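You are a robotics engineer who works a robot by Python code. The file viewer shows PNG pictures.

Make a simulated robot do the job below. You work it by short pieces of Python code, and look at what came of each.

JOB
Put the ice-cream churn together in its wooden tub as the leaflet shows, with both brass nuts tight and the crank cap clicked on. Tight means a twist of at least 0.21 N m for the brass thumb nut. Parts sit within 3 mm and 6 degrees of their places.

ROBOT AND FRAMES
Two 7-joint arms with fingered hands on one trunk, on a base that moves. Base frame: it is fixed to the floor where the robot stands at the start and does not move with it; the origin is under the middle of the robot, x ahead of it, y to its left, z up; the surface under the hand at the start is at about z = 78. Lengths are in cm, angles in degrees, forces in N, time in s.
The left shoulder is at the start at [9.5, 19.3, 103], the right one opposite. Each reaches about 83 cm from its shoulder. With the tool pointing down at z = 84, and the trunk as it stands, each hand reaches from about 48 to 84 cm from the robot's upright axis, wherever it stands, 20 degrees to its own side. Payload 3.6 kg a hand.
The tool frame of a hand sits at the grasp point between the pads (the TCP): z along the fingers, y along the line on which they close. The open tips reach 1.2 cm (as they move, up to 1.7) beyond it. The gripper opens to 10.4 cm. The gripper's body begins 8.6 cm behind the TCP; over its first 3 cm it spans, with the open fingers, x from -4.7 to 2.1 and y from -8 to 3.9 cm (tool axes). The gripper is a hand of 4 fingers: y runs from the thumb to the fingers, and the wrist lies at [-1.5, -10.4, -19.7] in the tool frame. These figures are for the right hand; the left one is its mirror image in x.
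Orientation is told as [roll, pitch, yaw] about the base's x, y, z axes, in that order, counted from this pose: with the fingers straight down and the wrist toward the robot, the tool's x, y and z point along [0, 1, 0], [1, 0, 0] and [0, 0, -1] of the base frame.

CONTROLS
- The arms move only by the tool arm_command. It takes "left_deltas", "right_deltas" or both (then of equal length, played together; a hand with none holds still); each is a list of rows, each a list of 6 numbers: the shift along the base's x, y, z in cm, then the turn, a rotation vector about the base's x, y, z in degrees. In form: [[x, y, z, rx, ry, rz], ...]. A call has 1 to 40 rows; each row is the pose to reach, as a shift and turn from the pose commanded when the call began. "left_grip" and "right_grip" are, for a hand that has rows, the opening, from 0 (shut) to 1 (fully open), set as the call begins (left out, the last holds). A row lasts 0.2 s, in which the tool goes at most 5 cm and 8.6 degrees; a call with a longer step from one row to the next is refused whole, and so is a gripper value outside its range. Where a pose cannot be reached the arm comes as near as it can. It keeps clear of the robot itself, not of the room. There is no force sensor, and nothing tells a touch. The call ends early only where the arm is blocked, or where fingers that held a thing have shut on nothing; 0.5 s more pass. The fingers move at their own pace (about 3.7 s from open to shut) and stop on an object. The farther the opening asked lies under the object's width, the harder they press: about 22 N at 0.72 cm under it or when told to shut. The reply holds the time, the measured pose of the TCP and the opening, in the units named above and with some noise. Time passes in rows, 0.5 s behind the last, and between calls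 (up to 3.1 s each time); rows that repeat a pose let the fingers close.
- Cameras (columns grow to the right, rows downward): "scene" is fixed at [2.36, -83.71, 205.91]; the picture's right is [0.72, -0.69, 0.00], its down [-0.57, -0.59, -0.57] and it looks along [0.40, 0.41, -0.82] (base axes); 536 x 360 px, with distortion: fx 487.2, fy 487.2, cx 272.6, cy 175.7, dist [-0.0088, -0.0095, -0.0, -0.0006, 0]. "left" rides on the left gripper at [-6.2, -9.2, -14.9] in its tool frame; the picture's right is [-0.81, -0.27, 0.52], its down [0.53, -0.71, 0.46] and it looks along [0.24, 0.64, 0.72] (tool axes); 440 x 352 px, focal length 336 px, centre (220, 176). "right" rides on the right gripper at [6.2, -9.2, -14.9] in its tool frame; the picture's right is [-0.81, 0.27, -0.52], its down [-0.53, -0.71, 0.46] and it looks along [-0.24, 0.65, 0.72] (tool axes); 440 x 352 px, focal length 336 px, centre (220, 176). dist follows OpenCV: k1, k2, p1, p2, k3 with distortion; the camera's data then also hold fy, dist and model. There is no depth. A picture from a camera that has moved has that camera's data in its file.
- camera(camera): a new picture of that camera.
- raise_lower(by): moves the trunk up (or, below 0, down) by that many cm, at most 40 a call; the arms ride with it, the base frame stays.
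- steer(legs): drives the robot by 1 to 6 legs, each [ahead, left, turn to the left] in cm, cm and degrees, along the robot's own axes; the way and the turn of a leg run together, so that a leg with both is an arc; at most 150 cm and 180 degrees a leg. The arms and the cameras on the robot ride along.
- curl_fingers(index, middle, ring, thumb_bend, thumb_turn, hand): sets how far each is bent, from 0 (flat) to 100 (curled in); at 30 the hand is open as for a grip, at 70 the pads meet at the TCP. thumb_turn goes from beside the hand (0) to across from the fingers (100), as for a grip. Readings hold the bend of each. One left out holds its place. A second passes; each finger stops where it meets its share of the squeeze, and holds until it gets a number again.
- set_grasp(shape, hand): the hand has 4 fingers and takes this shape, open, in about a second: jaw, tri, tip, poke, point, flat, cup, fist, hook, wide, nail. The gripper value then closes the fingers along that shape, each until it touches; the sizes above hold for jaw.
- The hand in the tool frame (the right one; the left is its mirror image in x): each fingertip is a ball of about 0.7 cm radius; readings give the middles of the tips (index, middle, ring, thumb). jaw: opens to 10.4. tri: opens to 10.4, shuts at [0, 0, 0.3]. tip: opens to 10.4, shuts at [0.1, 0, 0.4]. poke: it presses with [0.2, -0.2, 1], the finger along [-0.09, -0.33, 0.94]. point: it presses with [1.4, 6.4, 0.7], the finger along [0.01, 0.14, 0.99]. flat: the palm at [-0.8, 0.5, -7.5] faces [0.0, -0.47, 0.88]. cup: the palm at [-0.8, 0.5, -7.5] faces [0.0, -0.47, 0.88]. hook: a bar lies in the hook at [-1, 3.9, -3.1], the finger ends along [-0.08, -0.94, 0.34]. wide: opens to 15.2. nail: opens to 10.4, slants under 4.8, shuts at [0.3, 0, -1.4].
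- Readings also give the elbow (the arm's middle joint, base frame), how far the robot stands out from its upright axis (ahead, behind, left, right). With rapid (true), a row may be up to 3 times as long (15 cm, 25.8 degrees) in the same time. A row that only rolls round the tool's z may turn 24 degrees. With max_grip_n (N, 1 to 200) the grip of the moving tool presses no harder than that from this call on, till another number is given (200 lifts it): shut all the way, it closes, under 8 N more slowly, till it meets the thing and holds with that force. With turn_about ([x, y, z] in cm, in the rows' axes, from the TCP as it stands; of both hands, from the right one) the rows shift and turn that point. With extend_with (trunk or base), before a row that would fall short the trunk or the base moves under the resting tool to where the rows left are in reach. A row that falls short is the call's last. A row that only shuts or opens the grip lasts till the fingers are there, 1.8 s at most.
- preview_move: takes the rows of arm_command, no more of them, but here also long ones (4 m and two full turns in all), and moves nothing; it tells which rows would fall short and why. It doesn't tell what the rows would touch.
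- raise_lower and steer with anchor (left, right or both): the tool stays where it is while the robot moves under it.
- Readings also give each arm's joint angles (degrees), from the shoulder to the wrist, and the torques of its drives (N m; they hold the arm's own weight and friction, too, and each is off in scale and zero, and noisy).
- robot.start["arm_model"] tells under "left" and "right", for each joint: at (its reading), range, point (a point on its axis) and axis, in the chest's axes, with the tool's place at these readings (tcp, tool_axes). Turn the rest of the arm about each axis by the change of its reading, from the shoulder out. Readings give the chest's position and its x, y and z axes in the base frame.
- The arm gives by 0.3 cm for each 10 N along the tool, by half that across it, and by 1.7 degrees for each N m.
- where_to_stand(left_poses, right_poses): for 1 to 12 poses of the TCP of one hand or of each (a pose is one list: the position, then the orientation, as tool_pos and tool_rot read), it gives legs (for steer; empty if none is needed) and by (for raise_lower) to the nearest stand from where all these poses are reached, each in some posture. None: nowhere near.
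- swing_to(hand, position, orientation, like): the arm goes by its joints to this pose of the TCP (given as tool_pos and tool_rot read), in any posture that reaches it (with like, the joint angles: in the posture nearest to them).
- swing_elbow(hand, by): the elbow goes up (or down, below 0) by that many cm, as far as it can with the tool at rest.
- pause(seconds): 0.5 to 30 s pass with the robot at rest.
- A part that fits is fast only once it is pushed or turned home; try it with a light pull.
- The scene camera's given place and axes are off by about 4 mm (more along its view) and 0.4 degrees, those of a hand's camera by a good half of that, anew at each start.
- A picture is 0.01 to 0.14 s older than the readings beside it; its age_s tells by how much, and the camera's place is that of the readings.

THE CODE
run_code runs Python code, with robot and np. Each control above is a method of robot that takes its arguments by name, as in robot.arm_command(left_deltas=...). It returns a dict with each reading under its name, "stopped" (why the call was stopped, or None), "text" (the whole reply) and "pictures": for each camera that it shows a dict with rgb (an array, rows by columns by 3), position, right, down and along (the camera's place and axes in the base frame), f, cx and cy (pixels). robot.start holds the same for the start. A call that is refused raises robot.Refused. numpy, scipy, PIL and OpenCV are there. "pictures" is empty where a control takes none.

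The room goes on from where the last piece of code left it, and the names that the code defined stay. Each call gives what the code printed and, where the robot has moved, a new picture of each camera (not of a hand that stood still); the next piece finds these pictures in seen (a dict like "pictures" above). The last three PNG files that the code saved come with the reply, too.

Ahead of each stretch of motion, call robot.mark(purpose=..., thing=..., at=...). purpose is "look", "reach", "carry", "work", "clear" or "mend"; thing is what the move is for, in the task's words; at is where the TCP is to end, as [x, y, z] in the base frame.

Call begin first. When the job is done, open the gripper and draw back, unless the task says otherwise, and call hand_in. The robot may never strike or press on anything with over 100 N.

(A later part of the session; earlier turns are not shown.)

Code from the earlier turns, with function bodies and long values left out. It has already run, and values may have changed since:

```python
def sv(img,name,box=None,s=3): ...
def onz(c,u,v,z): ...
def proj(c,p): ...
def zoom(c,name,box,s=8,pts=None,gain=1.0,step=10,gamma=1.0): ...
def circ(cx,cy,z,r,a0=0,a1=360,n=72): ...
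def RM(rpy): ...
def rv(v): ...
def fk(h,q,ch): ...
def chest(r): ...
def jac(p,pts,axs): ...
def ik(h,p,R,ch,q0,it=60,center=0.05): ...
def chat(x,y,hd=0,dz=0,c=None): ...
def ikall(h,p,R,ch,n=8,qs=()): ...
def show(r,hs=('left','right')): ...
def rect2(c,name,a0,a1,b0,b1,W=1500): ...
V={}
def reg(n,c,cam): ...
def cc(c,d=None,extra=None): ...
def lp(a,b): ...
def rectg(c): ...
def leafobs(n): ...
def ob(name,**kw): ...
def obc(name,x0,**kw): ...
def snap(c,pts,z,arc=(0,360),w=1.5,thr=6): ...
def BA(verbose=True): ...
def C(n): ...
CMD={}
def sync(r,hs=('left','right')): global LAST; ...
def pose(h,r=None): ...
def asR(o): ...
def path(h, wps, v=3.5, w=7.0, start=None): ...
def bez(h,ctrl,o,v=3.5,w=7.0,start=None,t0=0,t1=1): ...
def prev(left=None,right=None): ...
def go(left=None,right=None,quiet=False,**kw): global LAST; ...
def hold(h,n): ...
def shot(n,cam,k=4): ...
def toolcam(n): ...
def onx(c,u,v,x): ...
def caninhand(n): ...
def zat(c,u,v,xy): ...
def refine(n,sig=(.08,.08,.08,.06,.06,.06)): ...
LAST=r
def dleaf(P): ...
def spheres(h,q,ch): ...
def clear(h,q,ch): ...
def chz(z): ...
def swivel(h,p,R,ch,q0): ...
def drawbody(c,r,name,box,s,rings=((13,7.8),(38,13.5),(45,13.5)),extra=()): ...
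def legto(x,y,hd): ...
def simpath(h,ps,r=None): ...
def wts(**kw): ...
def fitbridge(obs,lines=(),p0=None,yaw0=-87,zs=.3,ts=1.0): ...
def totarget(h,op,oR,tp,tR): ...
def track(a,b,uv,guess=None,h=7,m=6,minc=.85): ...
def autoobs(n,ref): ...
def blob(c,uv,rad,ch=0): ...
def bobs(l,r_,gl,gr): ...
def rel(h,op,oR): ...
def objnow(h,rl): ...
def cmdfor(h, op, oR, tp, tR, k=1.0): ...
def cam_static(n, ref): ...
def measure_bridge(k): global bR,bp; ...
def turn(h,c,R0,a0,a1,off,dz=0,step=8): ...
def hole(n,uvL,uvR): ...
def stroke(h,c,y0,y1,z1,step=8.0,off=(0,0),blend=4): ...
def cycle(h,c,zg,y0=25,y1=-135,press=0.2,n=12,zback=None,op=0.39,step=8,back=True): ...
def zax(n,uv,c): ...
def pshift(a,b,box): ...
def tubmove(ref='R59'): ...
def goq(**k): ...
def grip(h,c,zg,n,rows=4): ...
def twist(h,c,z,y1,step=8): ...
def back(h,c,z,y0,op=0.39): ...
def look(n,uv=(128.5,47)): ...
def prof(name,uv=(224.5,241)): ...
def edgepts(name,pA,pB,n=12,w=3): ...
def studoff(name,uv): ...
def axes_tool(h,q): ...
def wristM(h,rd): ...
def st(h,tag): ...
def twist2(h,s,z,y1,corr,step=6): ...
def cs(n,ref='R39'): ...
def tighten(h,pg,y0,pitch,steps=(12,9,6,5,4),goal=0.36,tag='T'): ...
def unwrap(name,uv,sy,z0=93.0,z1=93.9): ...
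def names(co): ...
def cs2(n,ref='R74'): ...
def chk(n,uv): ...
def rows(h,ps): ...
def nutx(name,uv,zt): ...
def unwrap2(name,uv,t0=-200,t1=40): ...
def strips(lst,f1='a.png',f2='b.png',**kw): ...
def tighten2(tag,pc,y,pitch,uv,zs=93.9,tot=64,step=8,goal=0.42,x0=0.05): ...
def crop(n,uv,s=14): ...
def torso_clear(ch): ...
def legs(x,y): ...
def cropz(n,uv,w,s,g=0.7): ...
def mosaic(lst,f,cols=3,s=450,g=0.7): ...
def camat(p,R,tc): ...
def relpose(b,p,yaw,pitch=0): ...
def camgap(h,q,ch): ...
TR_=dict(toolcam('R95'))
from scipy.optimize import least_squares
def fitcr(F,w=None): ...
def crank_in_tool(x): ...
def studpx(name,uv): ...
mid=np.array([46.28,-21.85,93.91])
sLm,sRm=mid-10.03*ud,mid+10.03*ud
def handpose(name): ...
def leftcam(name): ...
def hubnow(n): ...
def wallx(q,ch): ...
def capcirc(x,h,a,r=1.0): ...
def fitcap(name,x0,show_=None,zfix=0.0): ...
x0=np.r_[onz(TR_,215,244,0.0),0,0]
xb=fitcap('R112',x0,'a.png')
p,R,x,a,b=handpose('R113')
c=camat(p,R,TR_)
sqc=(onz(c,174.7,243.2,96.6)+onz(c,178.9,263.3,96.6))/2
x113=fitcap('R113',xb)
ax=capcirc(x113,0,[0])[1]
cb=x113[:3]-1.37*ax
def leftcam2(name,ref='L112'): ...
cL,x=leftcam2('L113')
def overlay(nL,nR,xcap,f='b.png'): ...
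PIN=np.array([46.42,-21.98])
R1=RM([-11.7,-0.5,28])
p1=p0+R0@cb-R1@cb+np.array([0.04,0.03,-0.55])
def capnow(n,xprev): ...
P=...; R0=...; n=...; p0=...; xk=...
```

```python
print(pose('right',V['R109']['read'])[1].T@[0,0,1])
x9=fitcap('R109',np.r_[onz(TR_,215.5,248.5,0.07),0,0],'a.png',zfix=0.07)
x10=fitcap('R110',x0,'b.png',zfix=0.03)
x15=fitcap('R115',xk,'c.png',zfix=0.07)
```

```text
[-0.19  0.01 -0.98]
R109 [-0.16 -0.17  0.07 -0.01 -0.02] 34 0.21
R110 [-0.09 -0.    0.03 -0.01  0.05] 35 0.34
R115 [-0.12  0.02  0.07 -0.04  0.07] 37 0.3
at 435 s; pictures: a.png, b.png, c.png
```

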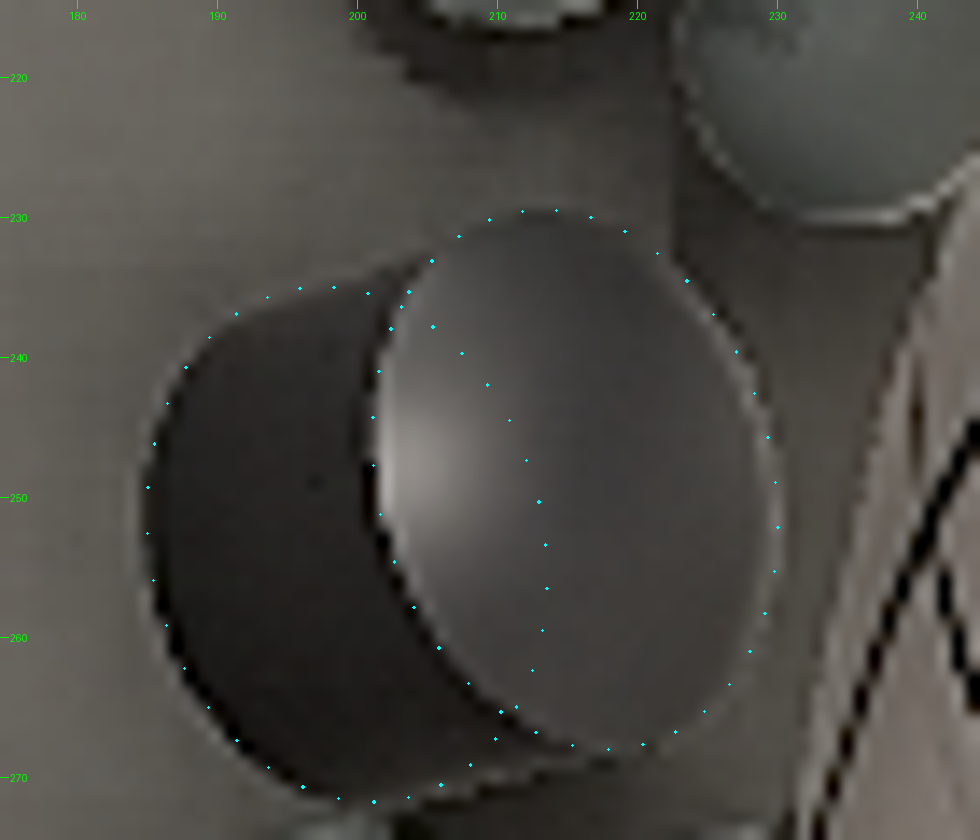

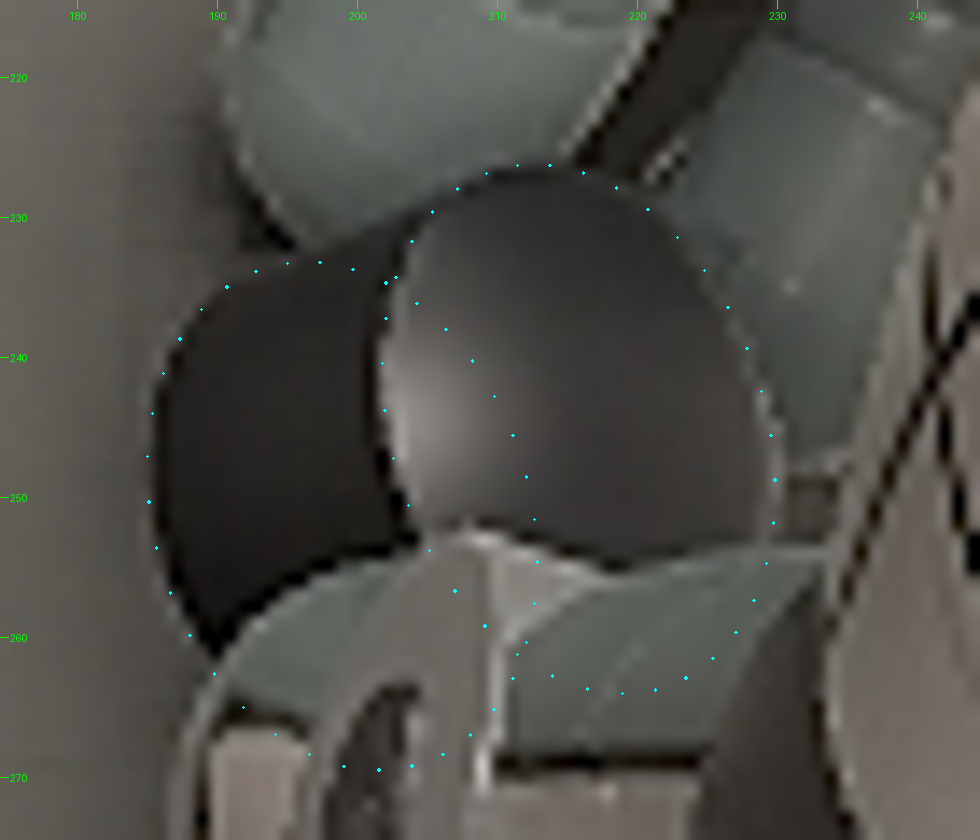

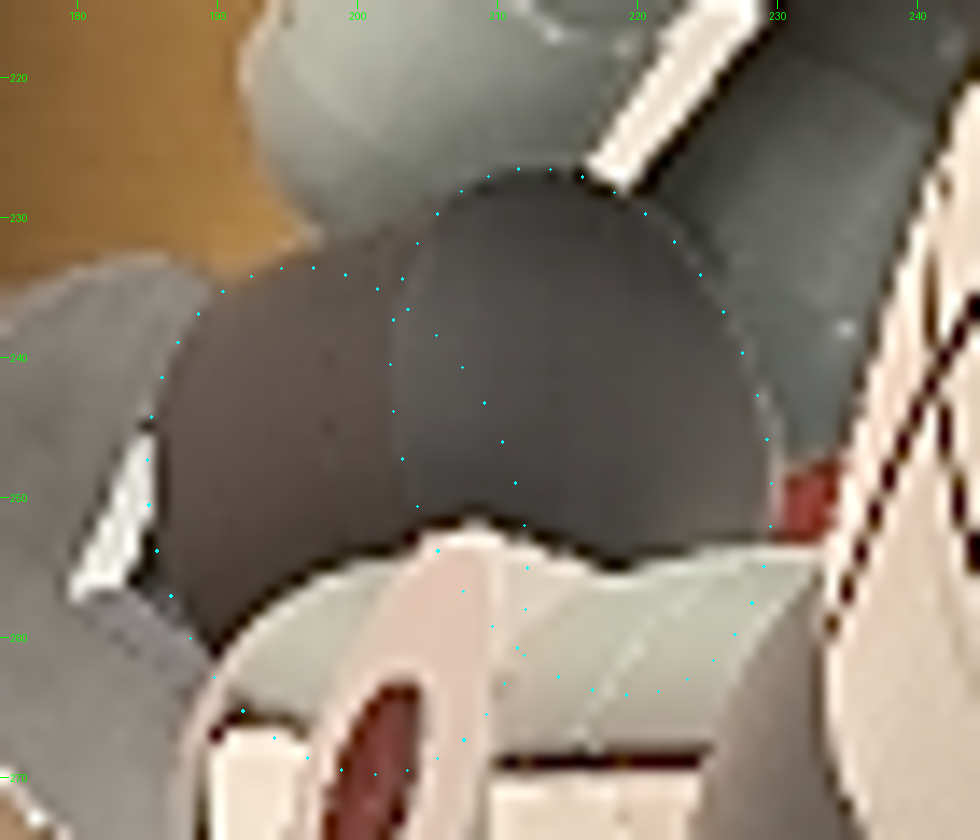

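```python
p0,R0=CMD['right']; ax=capcirc(xk,0,[0])[1]; cb=xk[:3]-1.37*ax
R1=rv([1.4,-4.2,0])@R0; p1=p0+R0@cb-R1@cb+np.array([0.08,-0.04,0.03])
goq(right=[((p0+p1)/2,rv([0.7,-2.1,0])@R0),(p1,R1)]); st('right','low'); xk,P=capnow(116,xk); n=116
overlay('L%d'%n,'R%d'%n,xk)
zoom(V['R%d'%n],'a.png',(150,215,245,295),12,gamma=0.7)
```

```text
low yaw 28 p [ 46.24 -21.74  99.38] perr [-0.16 -0.03 -0.05] yawerr -0.03 M [-0.6  -0.05  0.2 ] along 0.11 tq [13.63, 0.53, 7.19, -0.58] open 1.07
R116 [-0.13  0.03  0.07 -0.03  0.04] 35 0.26
hand [ 46.34 -21.84  99.5 ] cap bottom [ 46.47 -21.91  98.09] off [-0.05 -0.07] axis [-0.03 -0.03  1.  ]
at 436 s; pictures: scene, right, b.png, a.png
```

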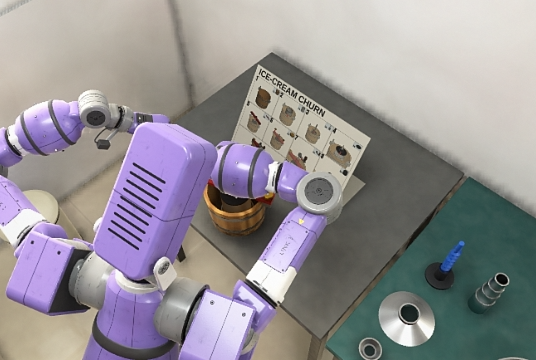

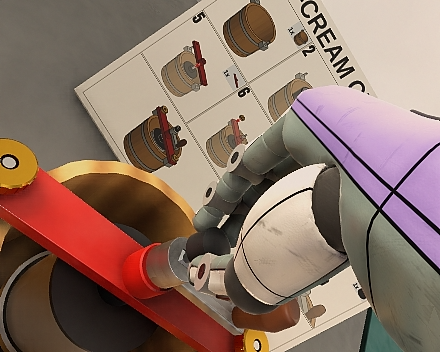

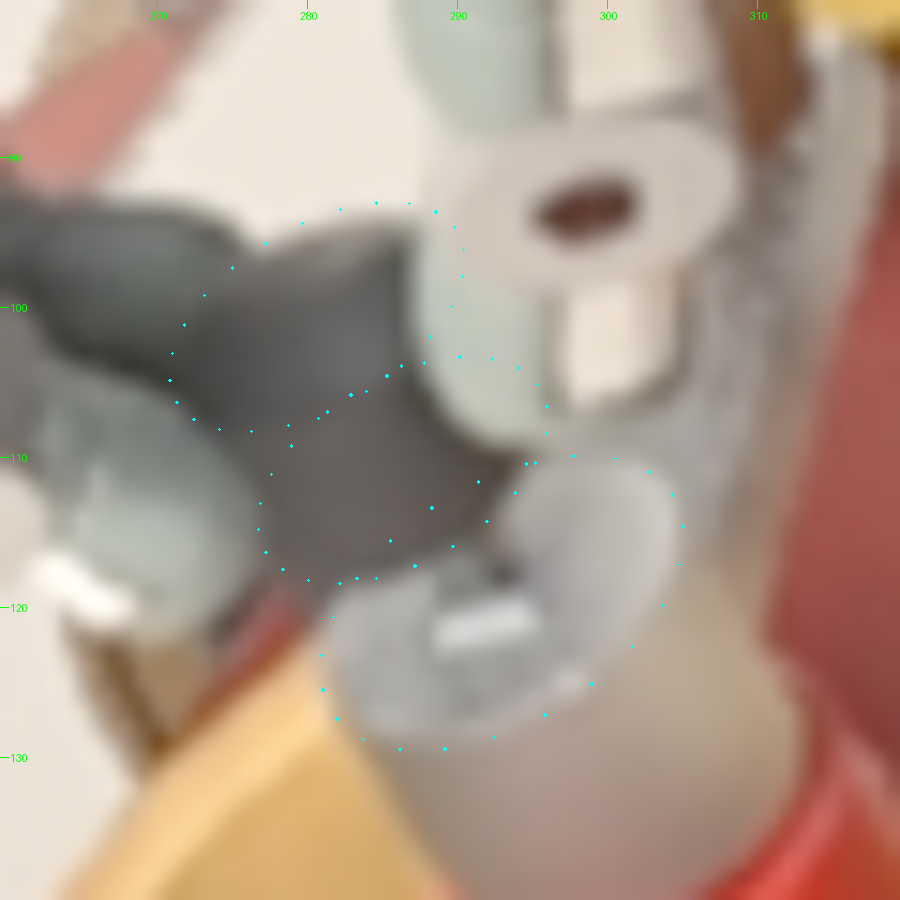

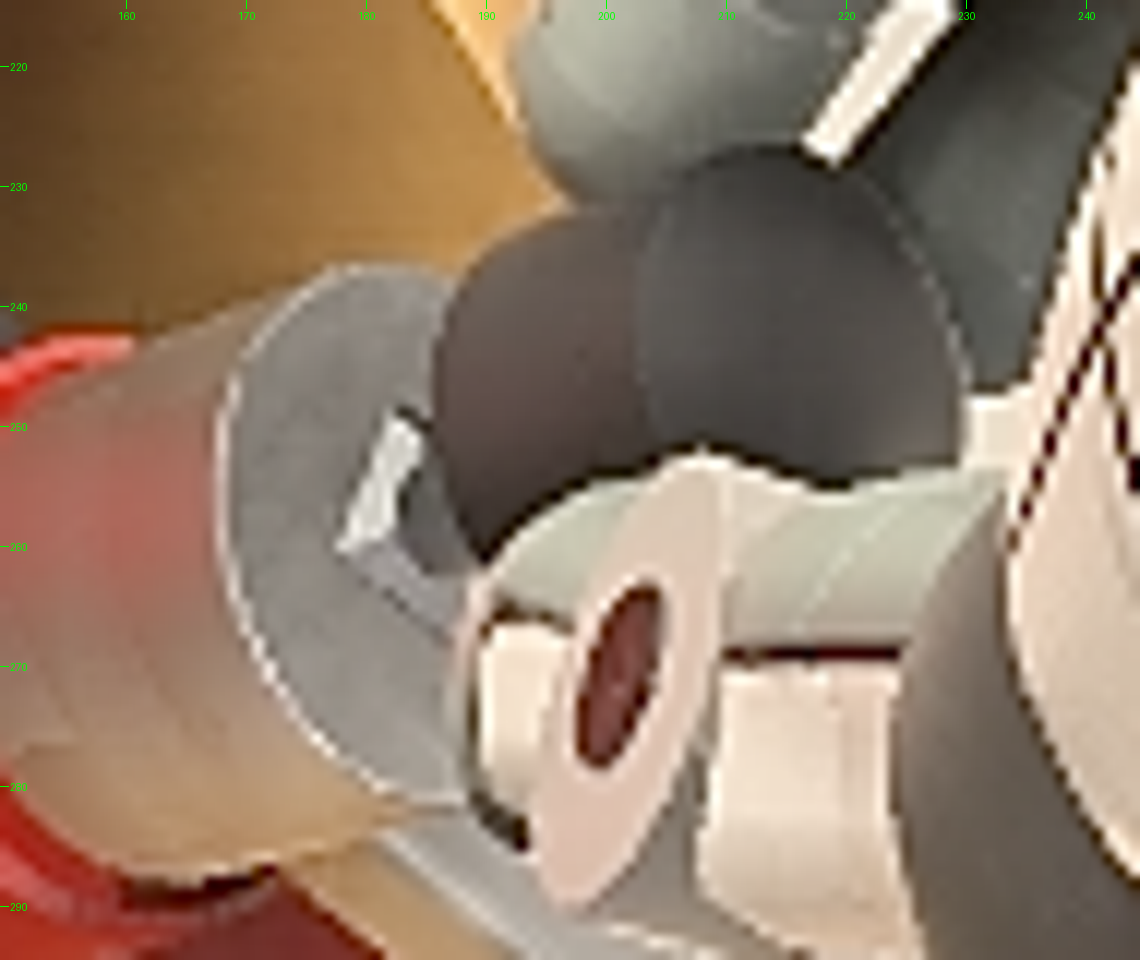

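```python
print(CMD['right'], pose('right'))
xk,P=capnow(117,xk)
overlay('L117','R117',xk)
sv(V['L117']['rgb'],'c.png')
```

```text
(array([ 46.4 , -21.71,  99.43]), array([[-0.44,  0.88,  0.17],
       [ 0.87,  0.47, -0.15],
       [-0.21,  0.08, -0.97]])) (array([ 46.24, -21.74,  99.38]), array([[-0.44,  0.88,  0.17],
       [ 0.87,  0.47, -0.15],
       [-0.21,  0.09, -0.97]]))
R117 [-0.13  0.03  0.07 -0.03  0.04] 37 0.25
hand [ 46.34 -21.84  99.5 ] cap bottom [ 46.47 -21.91  98.09] off [-0.05 -0.07] axis [-0.03 -0.03  1.  ]
at 436 s; pictures: b.png, c.png
```

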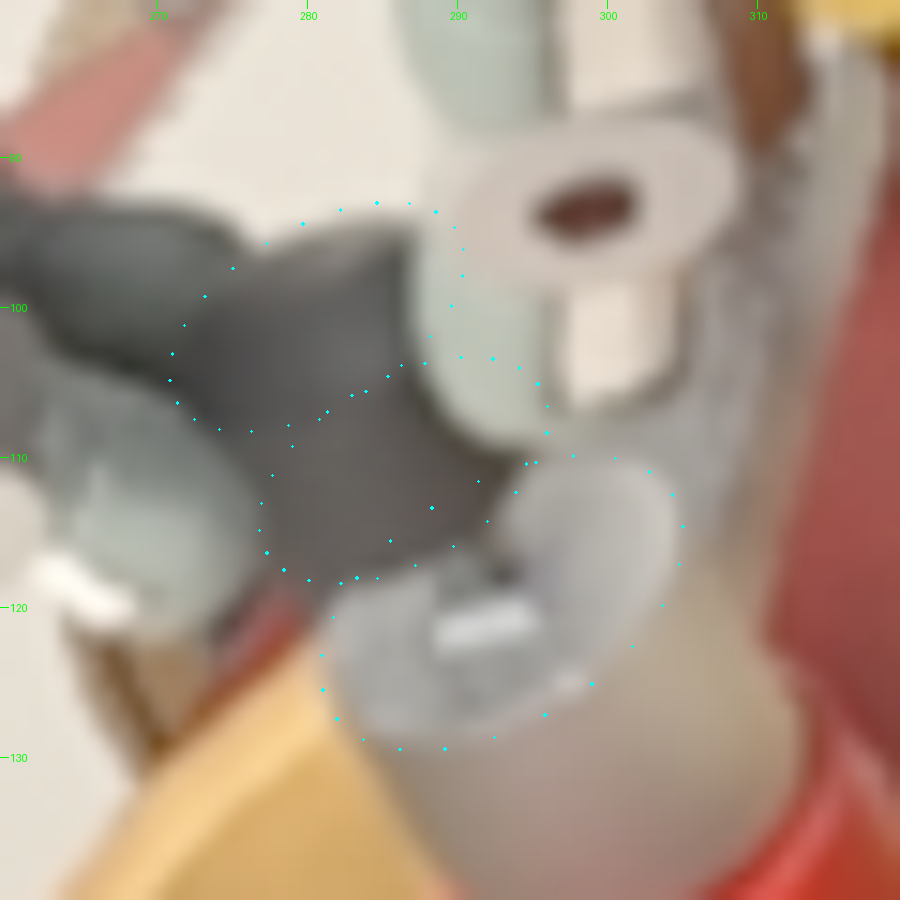

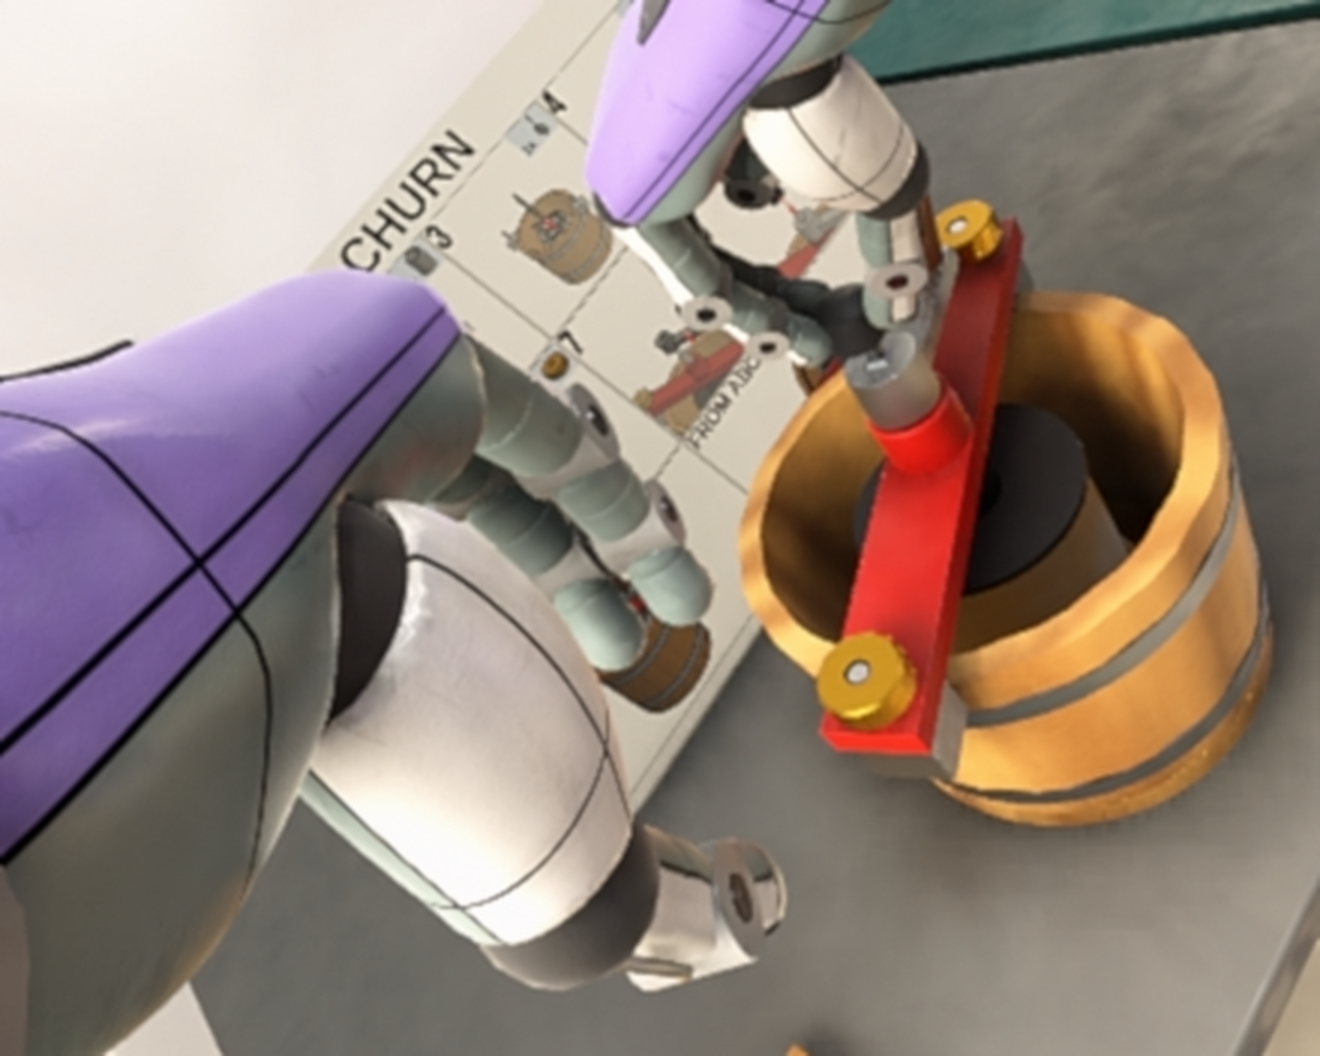

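```python
p,R=CMD['right']
robot.mark(purpose='carry',thing='crank cap',at=[46.37,-21.76,98.05])
goq(right=[(p+[-0.03,-0.045,-0.15],R),(p+[-0.03,-0.045,-0.35],R),(p+[-0.03,-0.045,-0.55],R),(p+[-0.03,-0.045,-0.7],R)])
st('right','cap down1')
xk,P=capnow(118,xk)
overlay('L118','R118',xk)
sv(V['R118']['rgb'],'c.png')
```

```text
cap down1 yaw 28 p [ 46.18 -21.79  98.88] perr [-0.19 -0.03  0.15] yawerr -0.13 M [-0.77 -0.14  0.28] along 0.13 tq [14.08, -0.29, 7.04, -0.78] open 1.07
R118 [-0.13  0.02  0.07 -0.05  0.01] 35 0.23
hand [ 46.27 -21.89  98.84] cap bottom [ 46.43 -21.92  97.44] off [-0.01 -0.06] axis [-0.05 -0.06  1.  ]
at 437 s; pictures: scene, right, b.png, c.png
```

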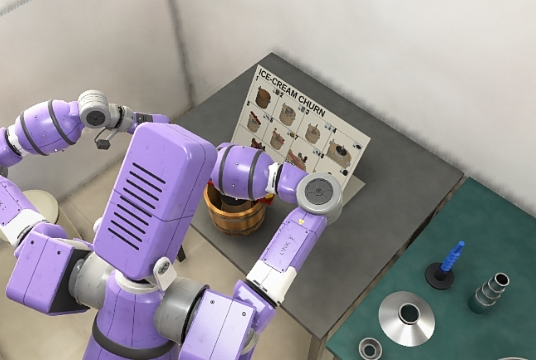

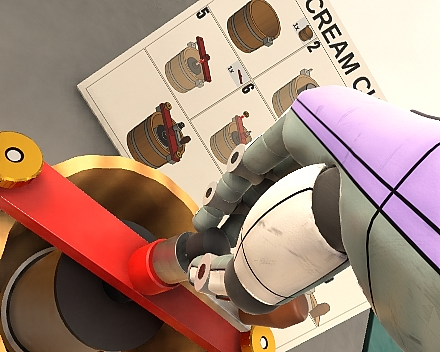

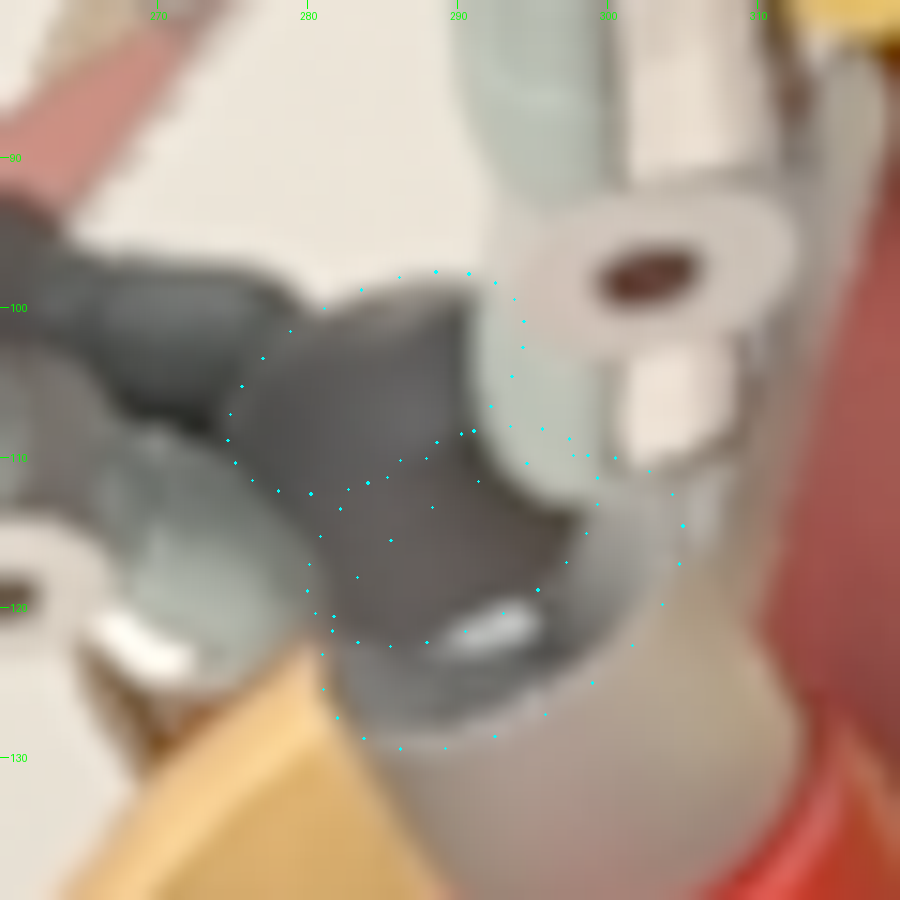

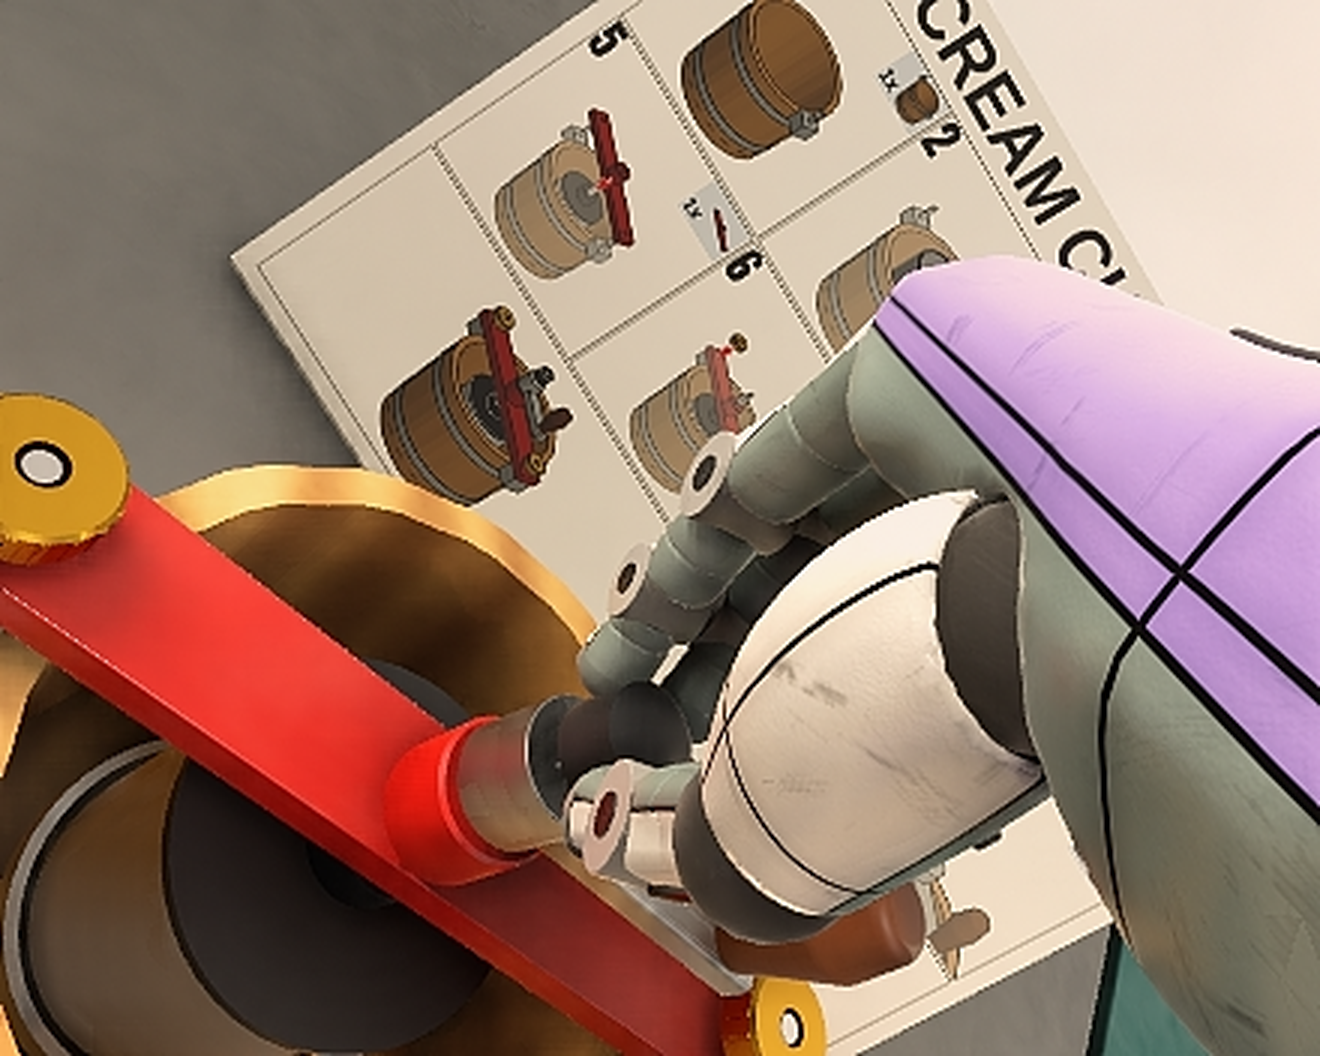

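```python
p,R=CMD['right']
goq(right=[(p+[0,-0.01,-0.2],R),(p+[0,-0.02,-0.4],R),(p+[0,-0.02,-0.6],R),(p+[0,-0.02,-0.8],R)])
st('right','cap down2')
xk,P=capnow(119,xk)
overlay('L119','R119',xk)
zoom(V['R119'],'c.png',(150,200,260,290),9,gamma=0.6)
```

```text
cap down2 yaw 28 p [ 46.24 -21.77  98.28] perr [-0.13  0.01  0.35] yawerr -0.03 M [0.08 0.14 0.02] along 0.09 tq [11.54, -0.6, 5.17, -0.4] open 1.1
R119 [-0.22  0.13  0.07 -0.04  0.03] 37 0.28
hand [ 46.28 -21.84  98.4 ] cap bottom [ 46.54 -21.92  97.02] off [-0.12 -0.06] axis [-0.03 -0.04  1.  ]
at 438 s; pictures: scene, right, b.png, c.png
```

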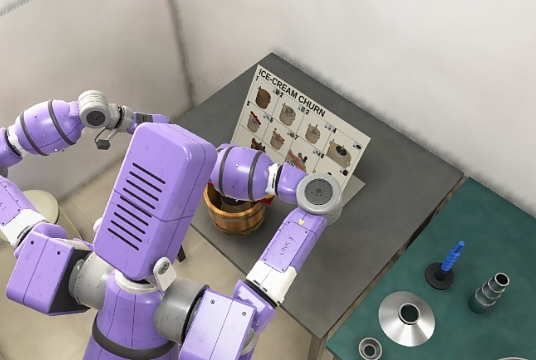

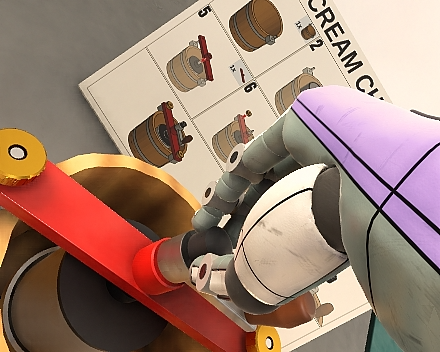

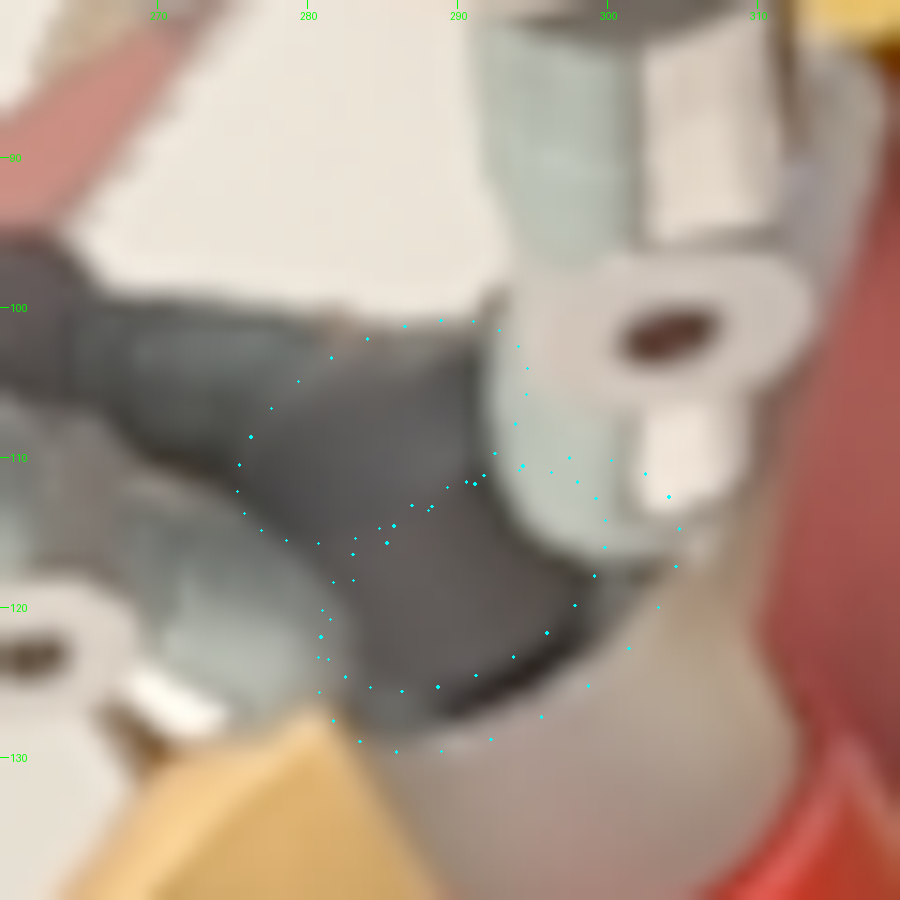

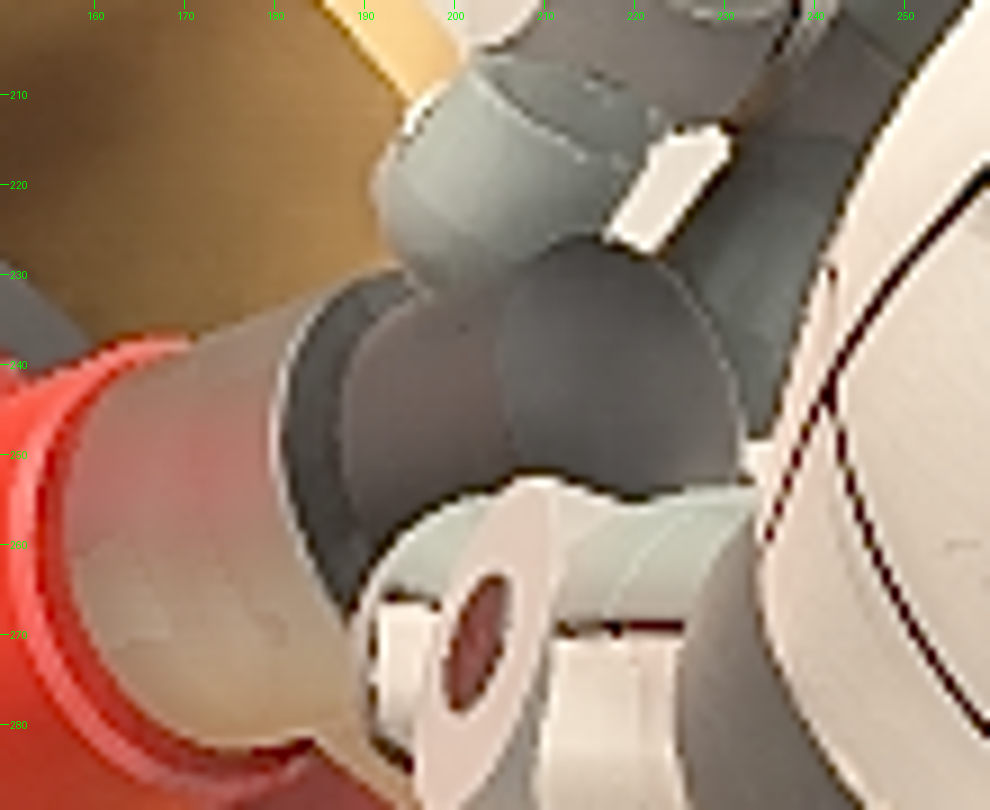

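```python
print({k:v for k,v in LAST.items() if k.startswith('right')})
p,R,*_=handpose('R119')
k=[k for k in LAST if k.startswith('right') and 'tip' in k]
print(k)
tips=np.array(LAST[k[0]]) if k else None
print(tips)
if tips is not None:
    for t in np.array(tips).reshape(-1,3):
        w=p+R@t; print(w.round(2), np.linalg.norm(w[:2]-PIN).round(2))
zoom(V['L119'],'a.png',(255,75,325,145),13,gamma=0.6)
```

```text
{'right_tool_pos': [46.24, -21.77, 98.28], 'right_tool_rot': [-12.1, -4.9, 28.0], 'right_opening': 1.1, 'right_shape': 'tri', 'right_bend': [67.0, 67.0, 100.0, 65.0, 100.0], 'right_fingertips': [[0.93, 1.12, 0.46], [-0.9, 1.15, 0.4], [-2.52, -0.39, -6.61], [-0.13, -1.45, 0.3]], 'right_joint angles': [134.1, 19.3, -93.8, 115.8, 59.4, -98.0, 87.9], 'right_joint torques': [11.54, -0.6, 5.17, -0.4, 0.07, 0.1, 0.1], 'right_elbow': [46.51, -51.32, 118.69], "right joints allow a turn about the tool's z of": [60.0, -220.0]}
['right_fingertips']
[[ 0.93  1.12  0.46]
 [-0.9   1.15  0.4 ]
 [-2.52 -0.39 -6.61]
 [-0.13 -1.45  0.3 ]]
[ 46.94 -20.58  97.85] 1.5
[ 47.76 -22.15  98.29] 1.35
[ 45.91 -23.25 105.33] 1.37
[ 45.11 -22.67  98.01] 1.48
at 438 s; pictures: a.png
```

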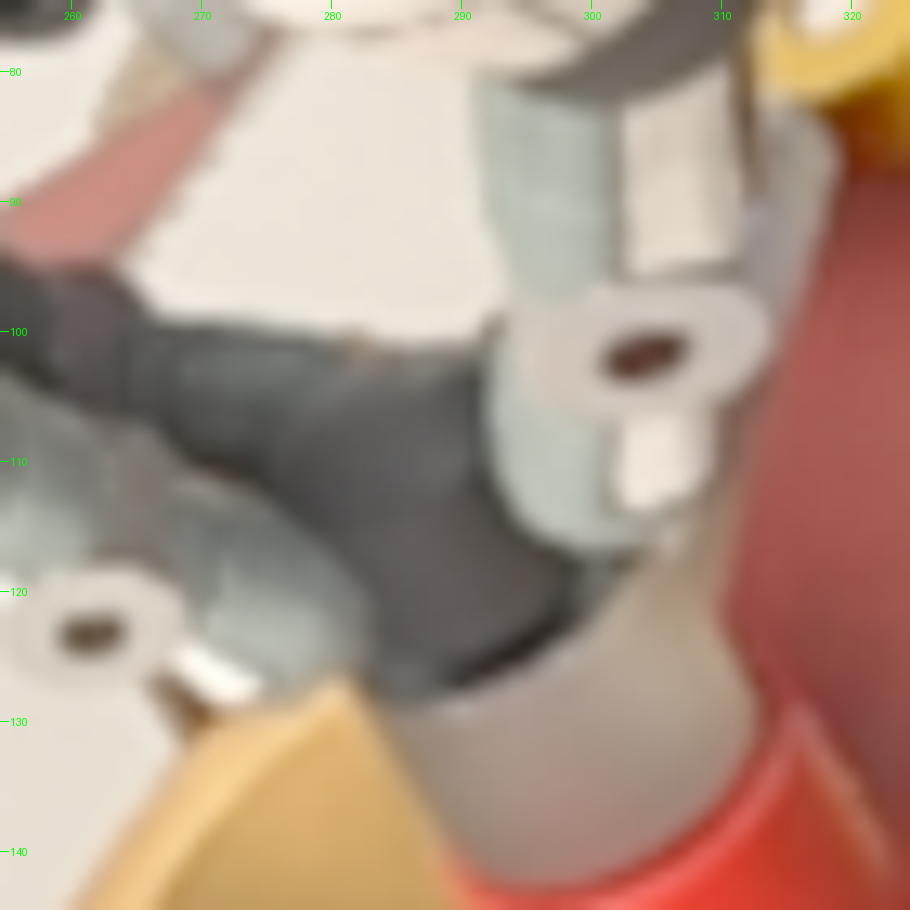

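```python
p,R=CMD['right']
robot.mark(purpose='work',thing='crank cap',at=[46.33,-21.8,97.9])
goq(right=[(p+[-0.03,-0.01,-0.17],R),(p+[-0.06,-0.02,-0.34],R),(p+[-0.08,-0.03,-0.5],R)],right_grip=0,max_grip_n=22)
st('right','cap press1')
xk,P=capnow(120,xk)
overlay('L120','R120',xk)
zoom(V['R120'],'c.png',(150,200,260,290),9,gamma=0.6)
print(LAST['right_fingertips'])
```

```text
cap press1 yaw 28 p [ 46.05 -21.78  98.27] perr [-0.24  0.03  0.84] yawerr -0.13 M [ 0.76  0.46 -0.3 ] along 0.00 tq [7.97, -0.11, 2.51, -0.32] open 0.97
R120 [-0.2   0.2   0.07 -0.05  0.08] 38 0.36
hand [ 46.16 -21.8   98.21] cap bottom [ 46.43 -21.86  96.83] off [-0.01 -0.12] axis [ 0.01 -0.03  1.  ]
[[0.93, 1.12, 0.46], [-0.83, 1.22, 0.41], [-2.52, -0.39, -6.61], [0.0, -1.33, 0.3]]
at 439 s; pictures: scene, b.png, c.png
```

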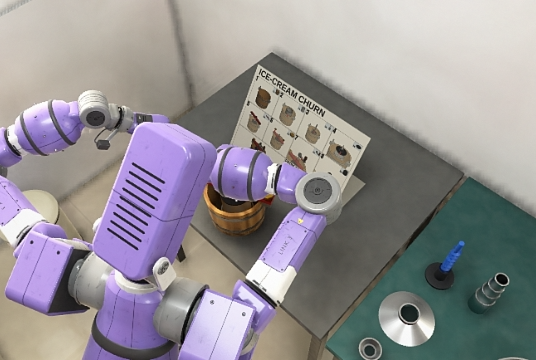

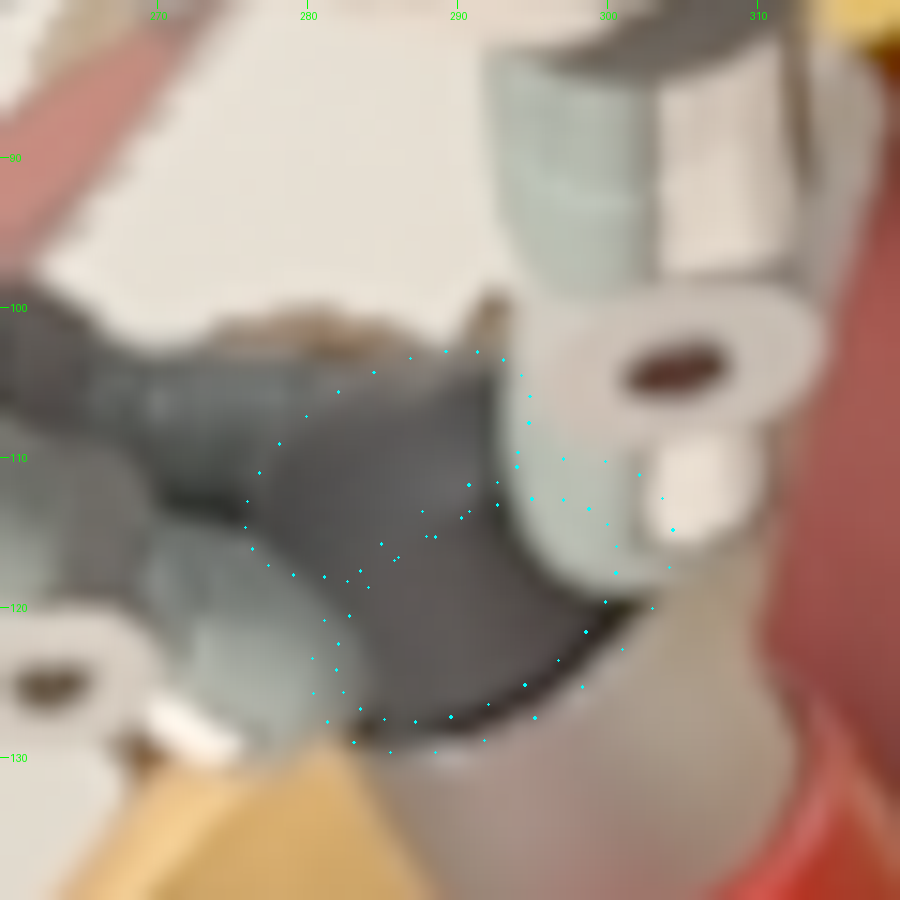

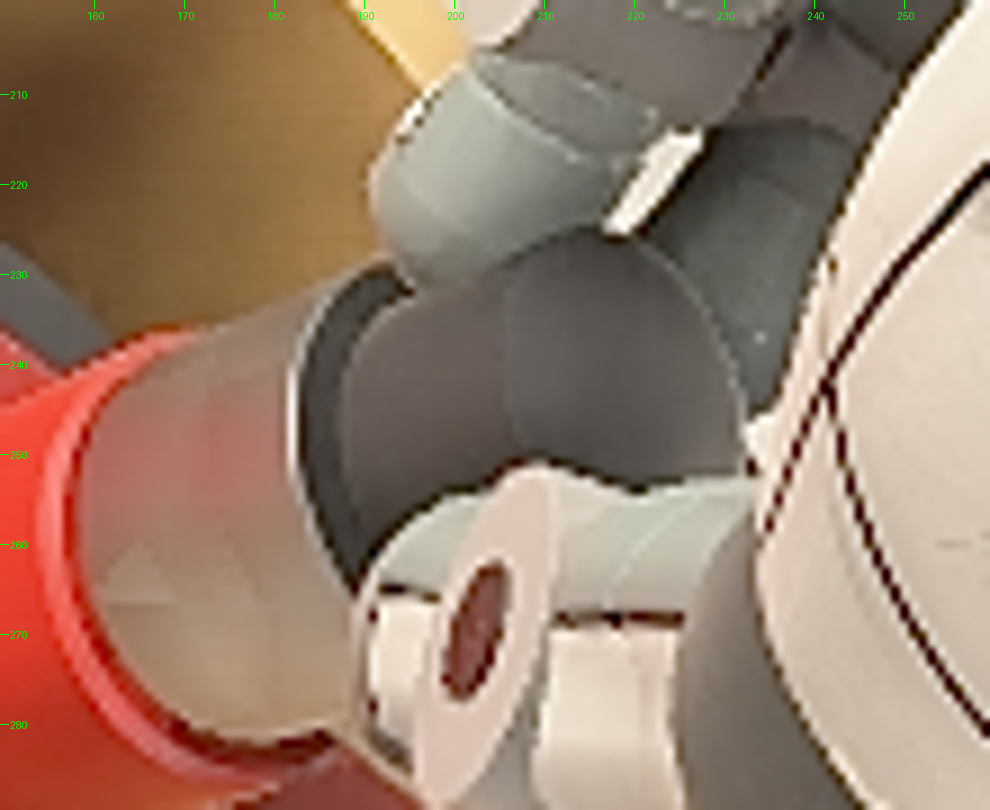

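```python
p,R=CMD['right']
goq(right=[(p+[0.01,-0.015,-0.13],R),(p+[0.02,-0.03,-0.26],R)])
st('right','cap press2')
xk,P=capnow(121,xk)
overlay('L121','R121',xk)
zoom(V['R121'],'c.png',(150,200,260,290),9,gamma=0.6)
print(LAST['right_fingertips'])
```

```text
cap press2 yaw 28 p [ 46.2  -21.87  98.07] perr [-0.11 -0.03  0.9 ] yawerr -0.03 M [ 1.38  0.47 -0.31] along 0.04 tq [6.49, -1.32, 1.24, 0.03] open 0.98
R121 [-0.29  0.3   0.07 -0.05  0.11] 35 0.37
hand [ 46.17 -21.81  98.06] cap bottom [ 46.53 -21.91  96.71] off [-0.11 -0.07] axis [ 0.03 -0.02  1.  ]
[[0.93, 1.12, 0.46], [-0.83, 1.22, 0.41], [-2.52, -0.39, -6.61], [-0.09, -1.38, 0.22]]
at 440 s; pictures: scene, b.png, c.png
```

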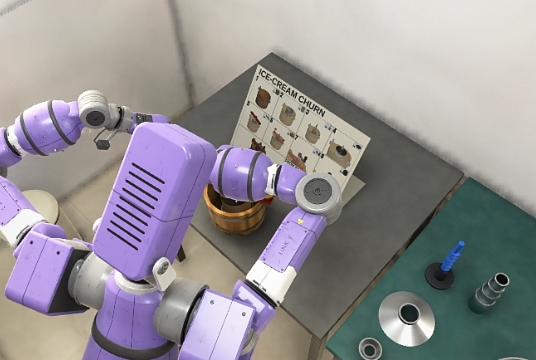

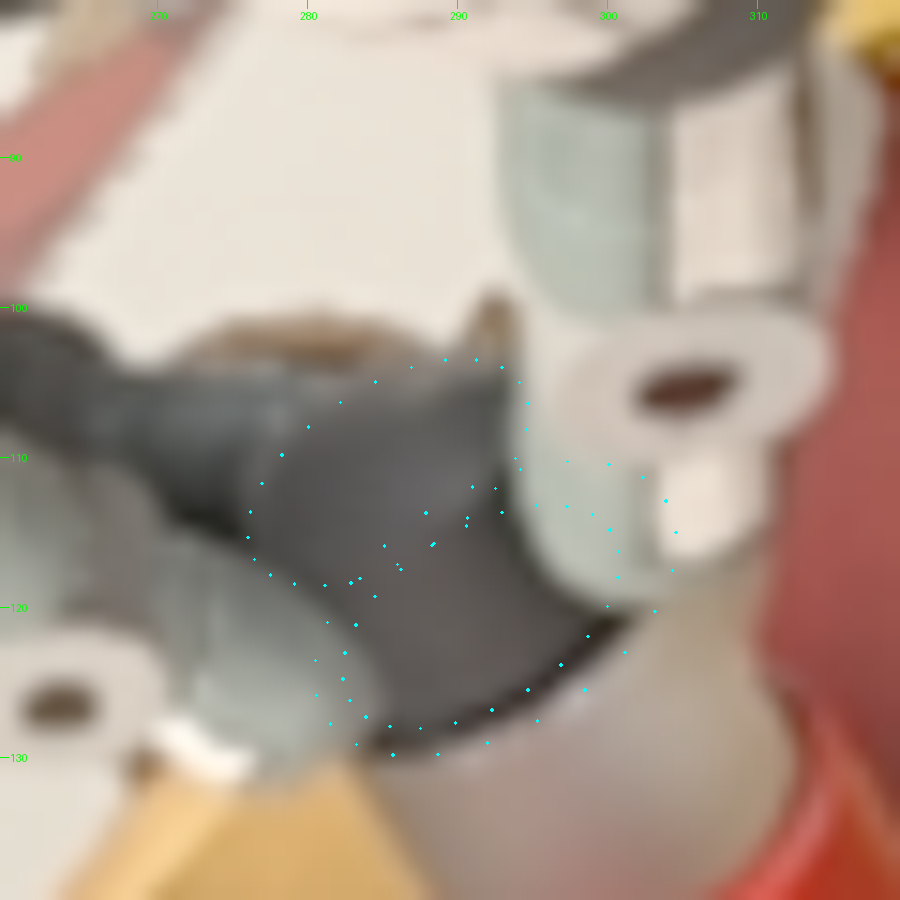

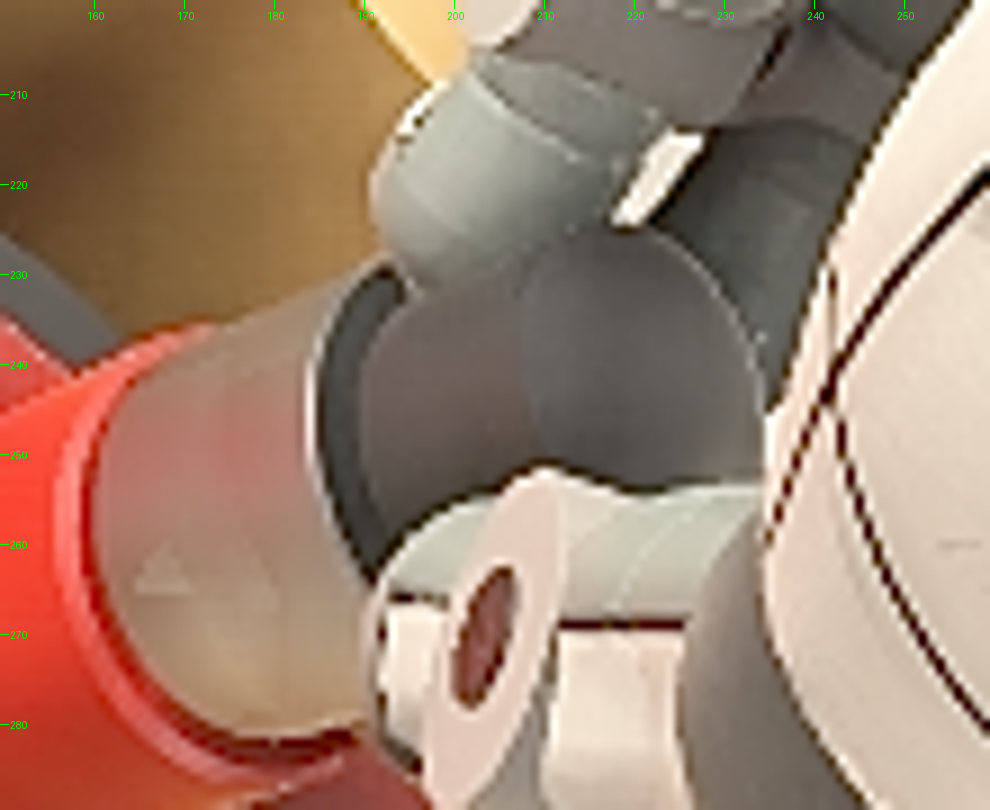

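```python
p,R=CMD['right']
print(p)
robot.mark(purpose='work',thing='crank cap',at=[46.3,-21.84,98.4])
goq(right=[(np.r_[p[:2],z],R) for z in (97.5,97.8,98.05,98.25,98.42)])
st('right','cap pull')
xk,P=capnow(122,xk)
overlay('L122','R122',xk)
zoom(V['R122'],'c.png',(140,200,250,290),9,gamma=0.6)
zoom(V['L122'],'a.png',(260,85,330,155),13,gamma=0.6)
print(LAST['right_fingertips'])
```

```text
[ 46.31 -21.84  97.17]
cap pull yaw 28 p [ 46.14 -21.98  98.42] perr [-0.17 -0.14  0.  ] yawerr 0.07 M [-0.9  -0.38  0.34] along 0.06 tq [15.38, 0.97, 7.8, -0.81] open 0.9
R122 [-0.17  0.19  0.07 -0.05  0.06] 32 0.27
hand [ 46.21 -22.01  98.41] cap bottom [ 46.47 -22.03  97.03] off [-0.05  0.05] axis [-0.01 -0.04  1.  ]
[[1.05, 1.07, 0.35], [-0.82, 1.18, 0.41], [-2.52, -0.39, -6.61], [0.02, -1.35, 0.26]]
at 441 s; pictures: scene, right, b.png, c.png, a.png
```

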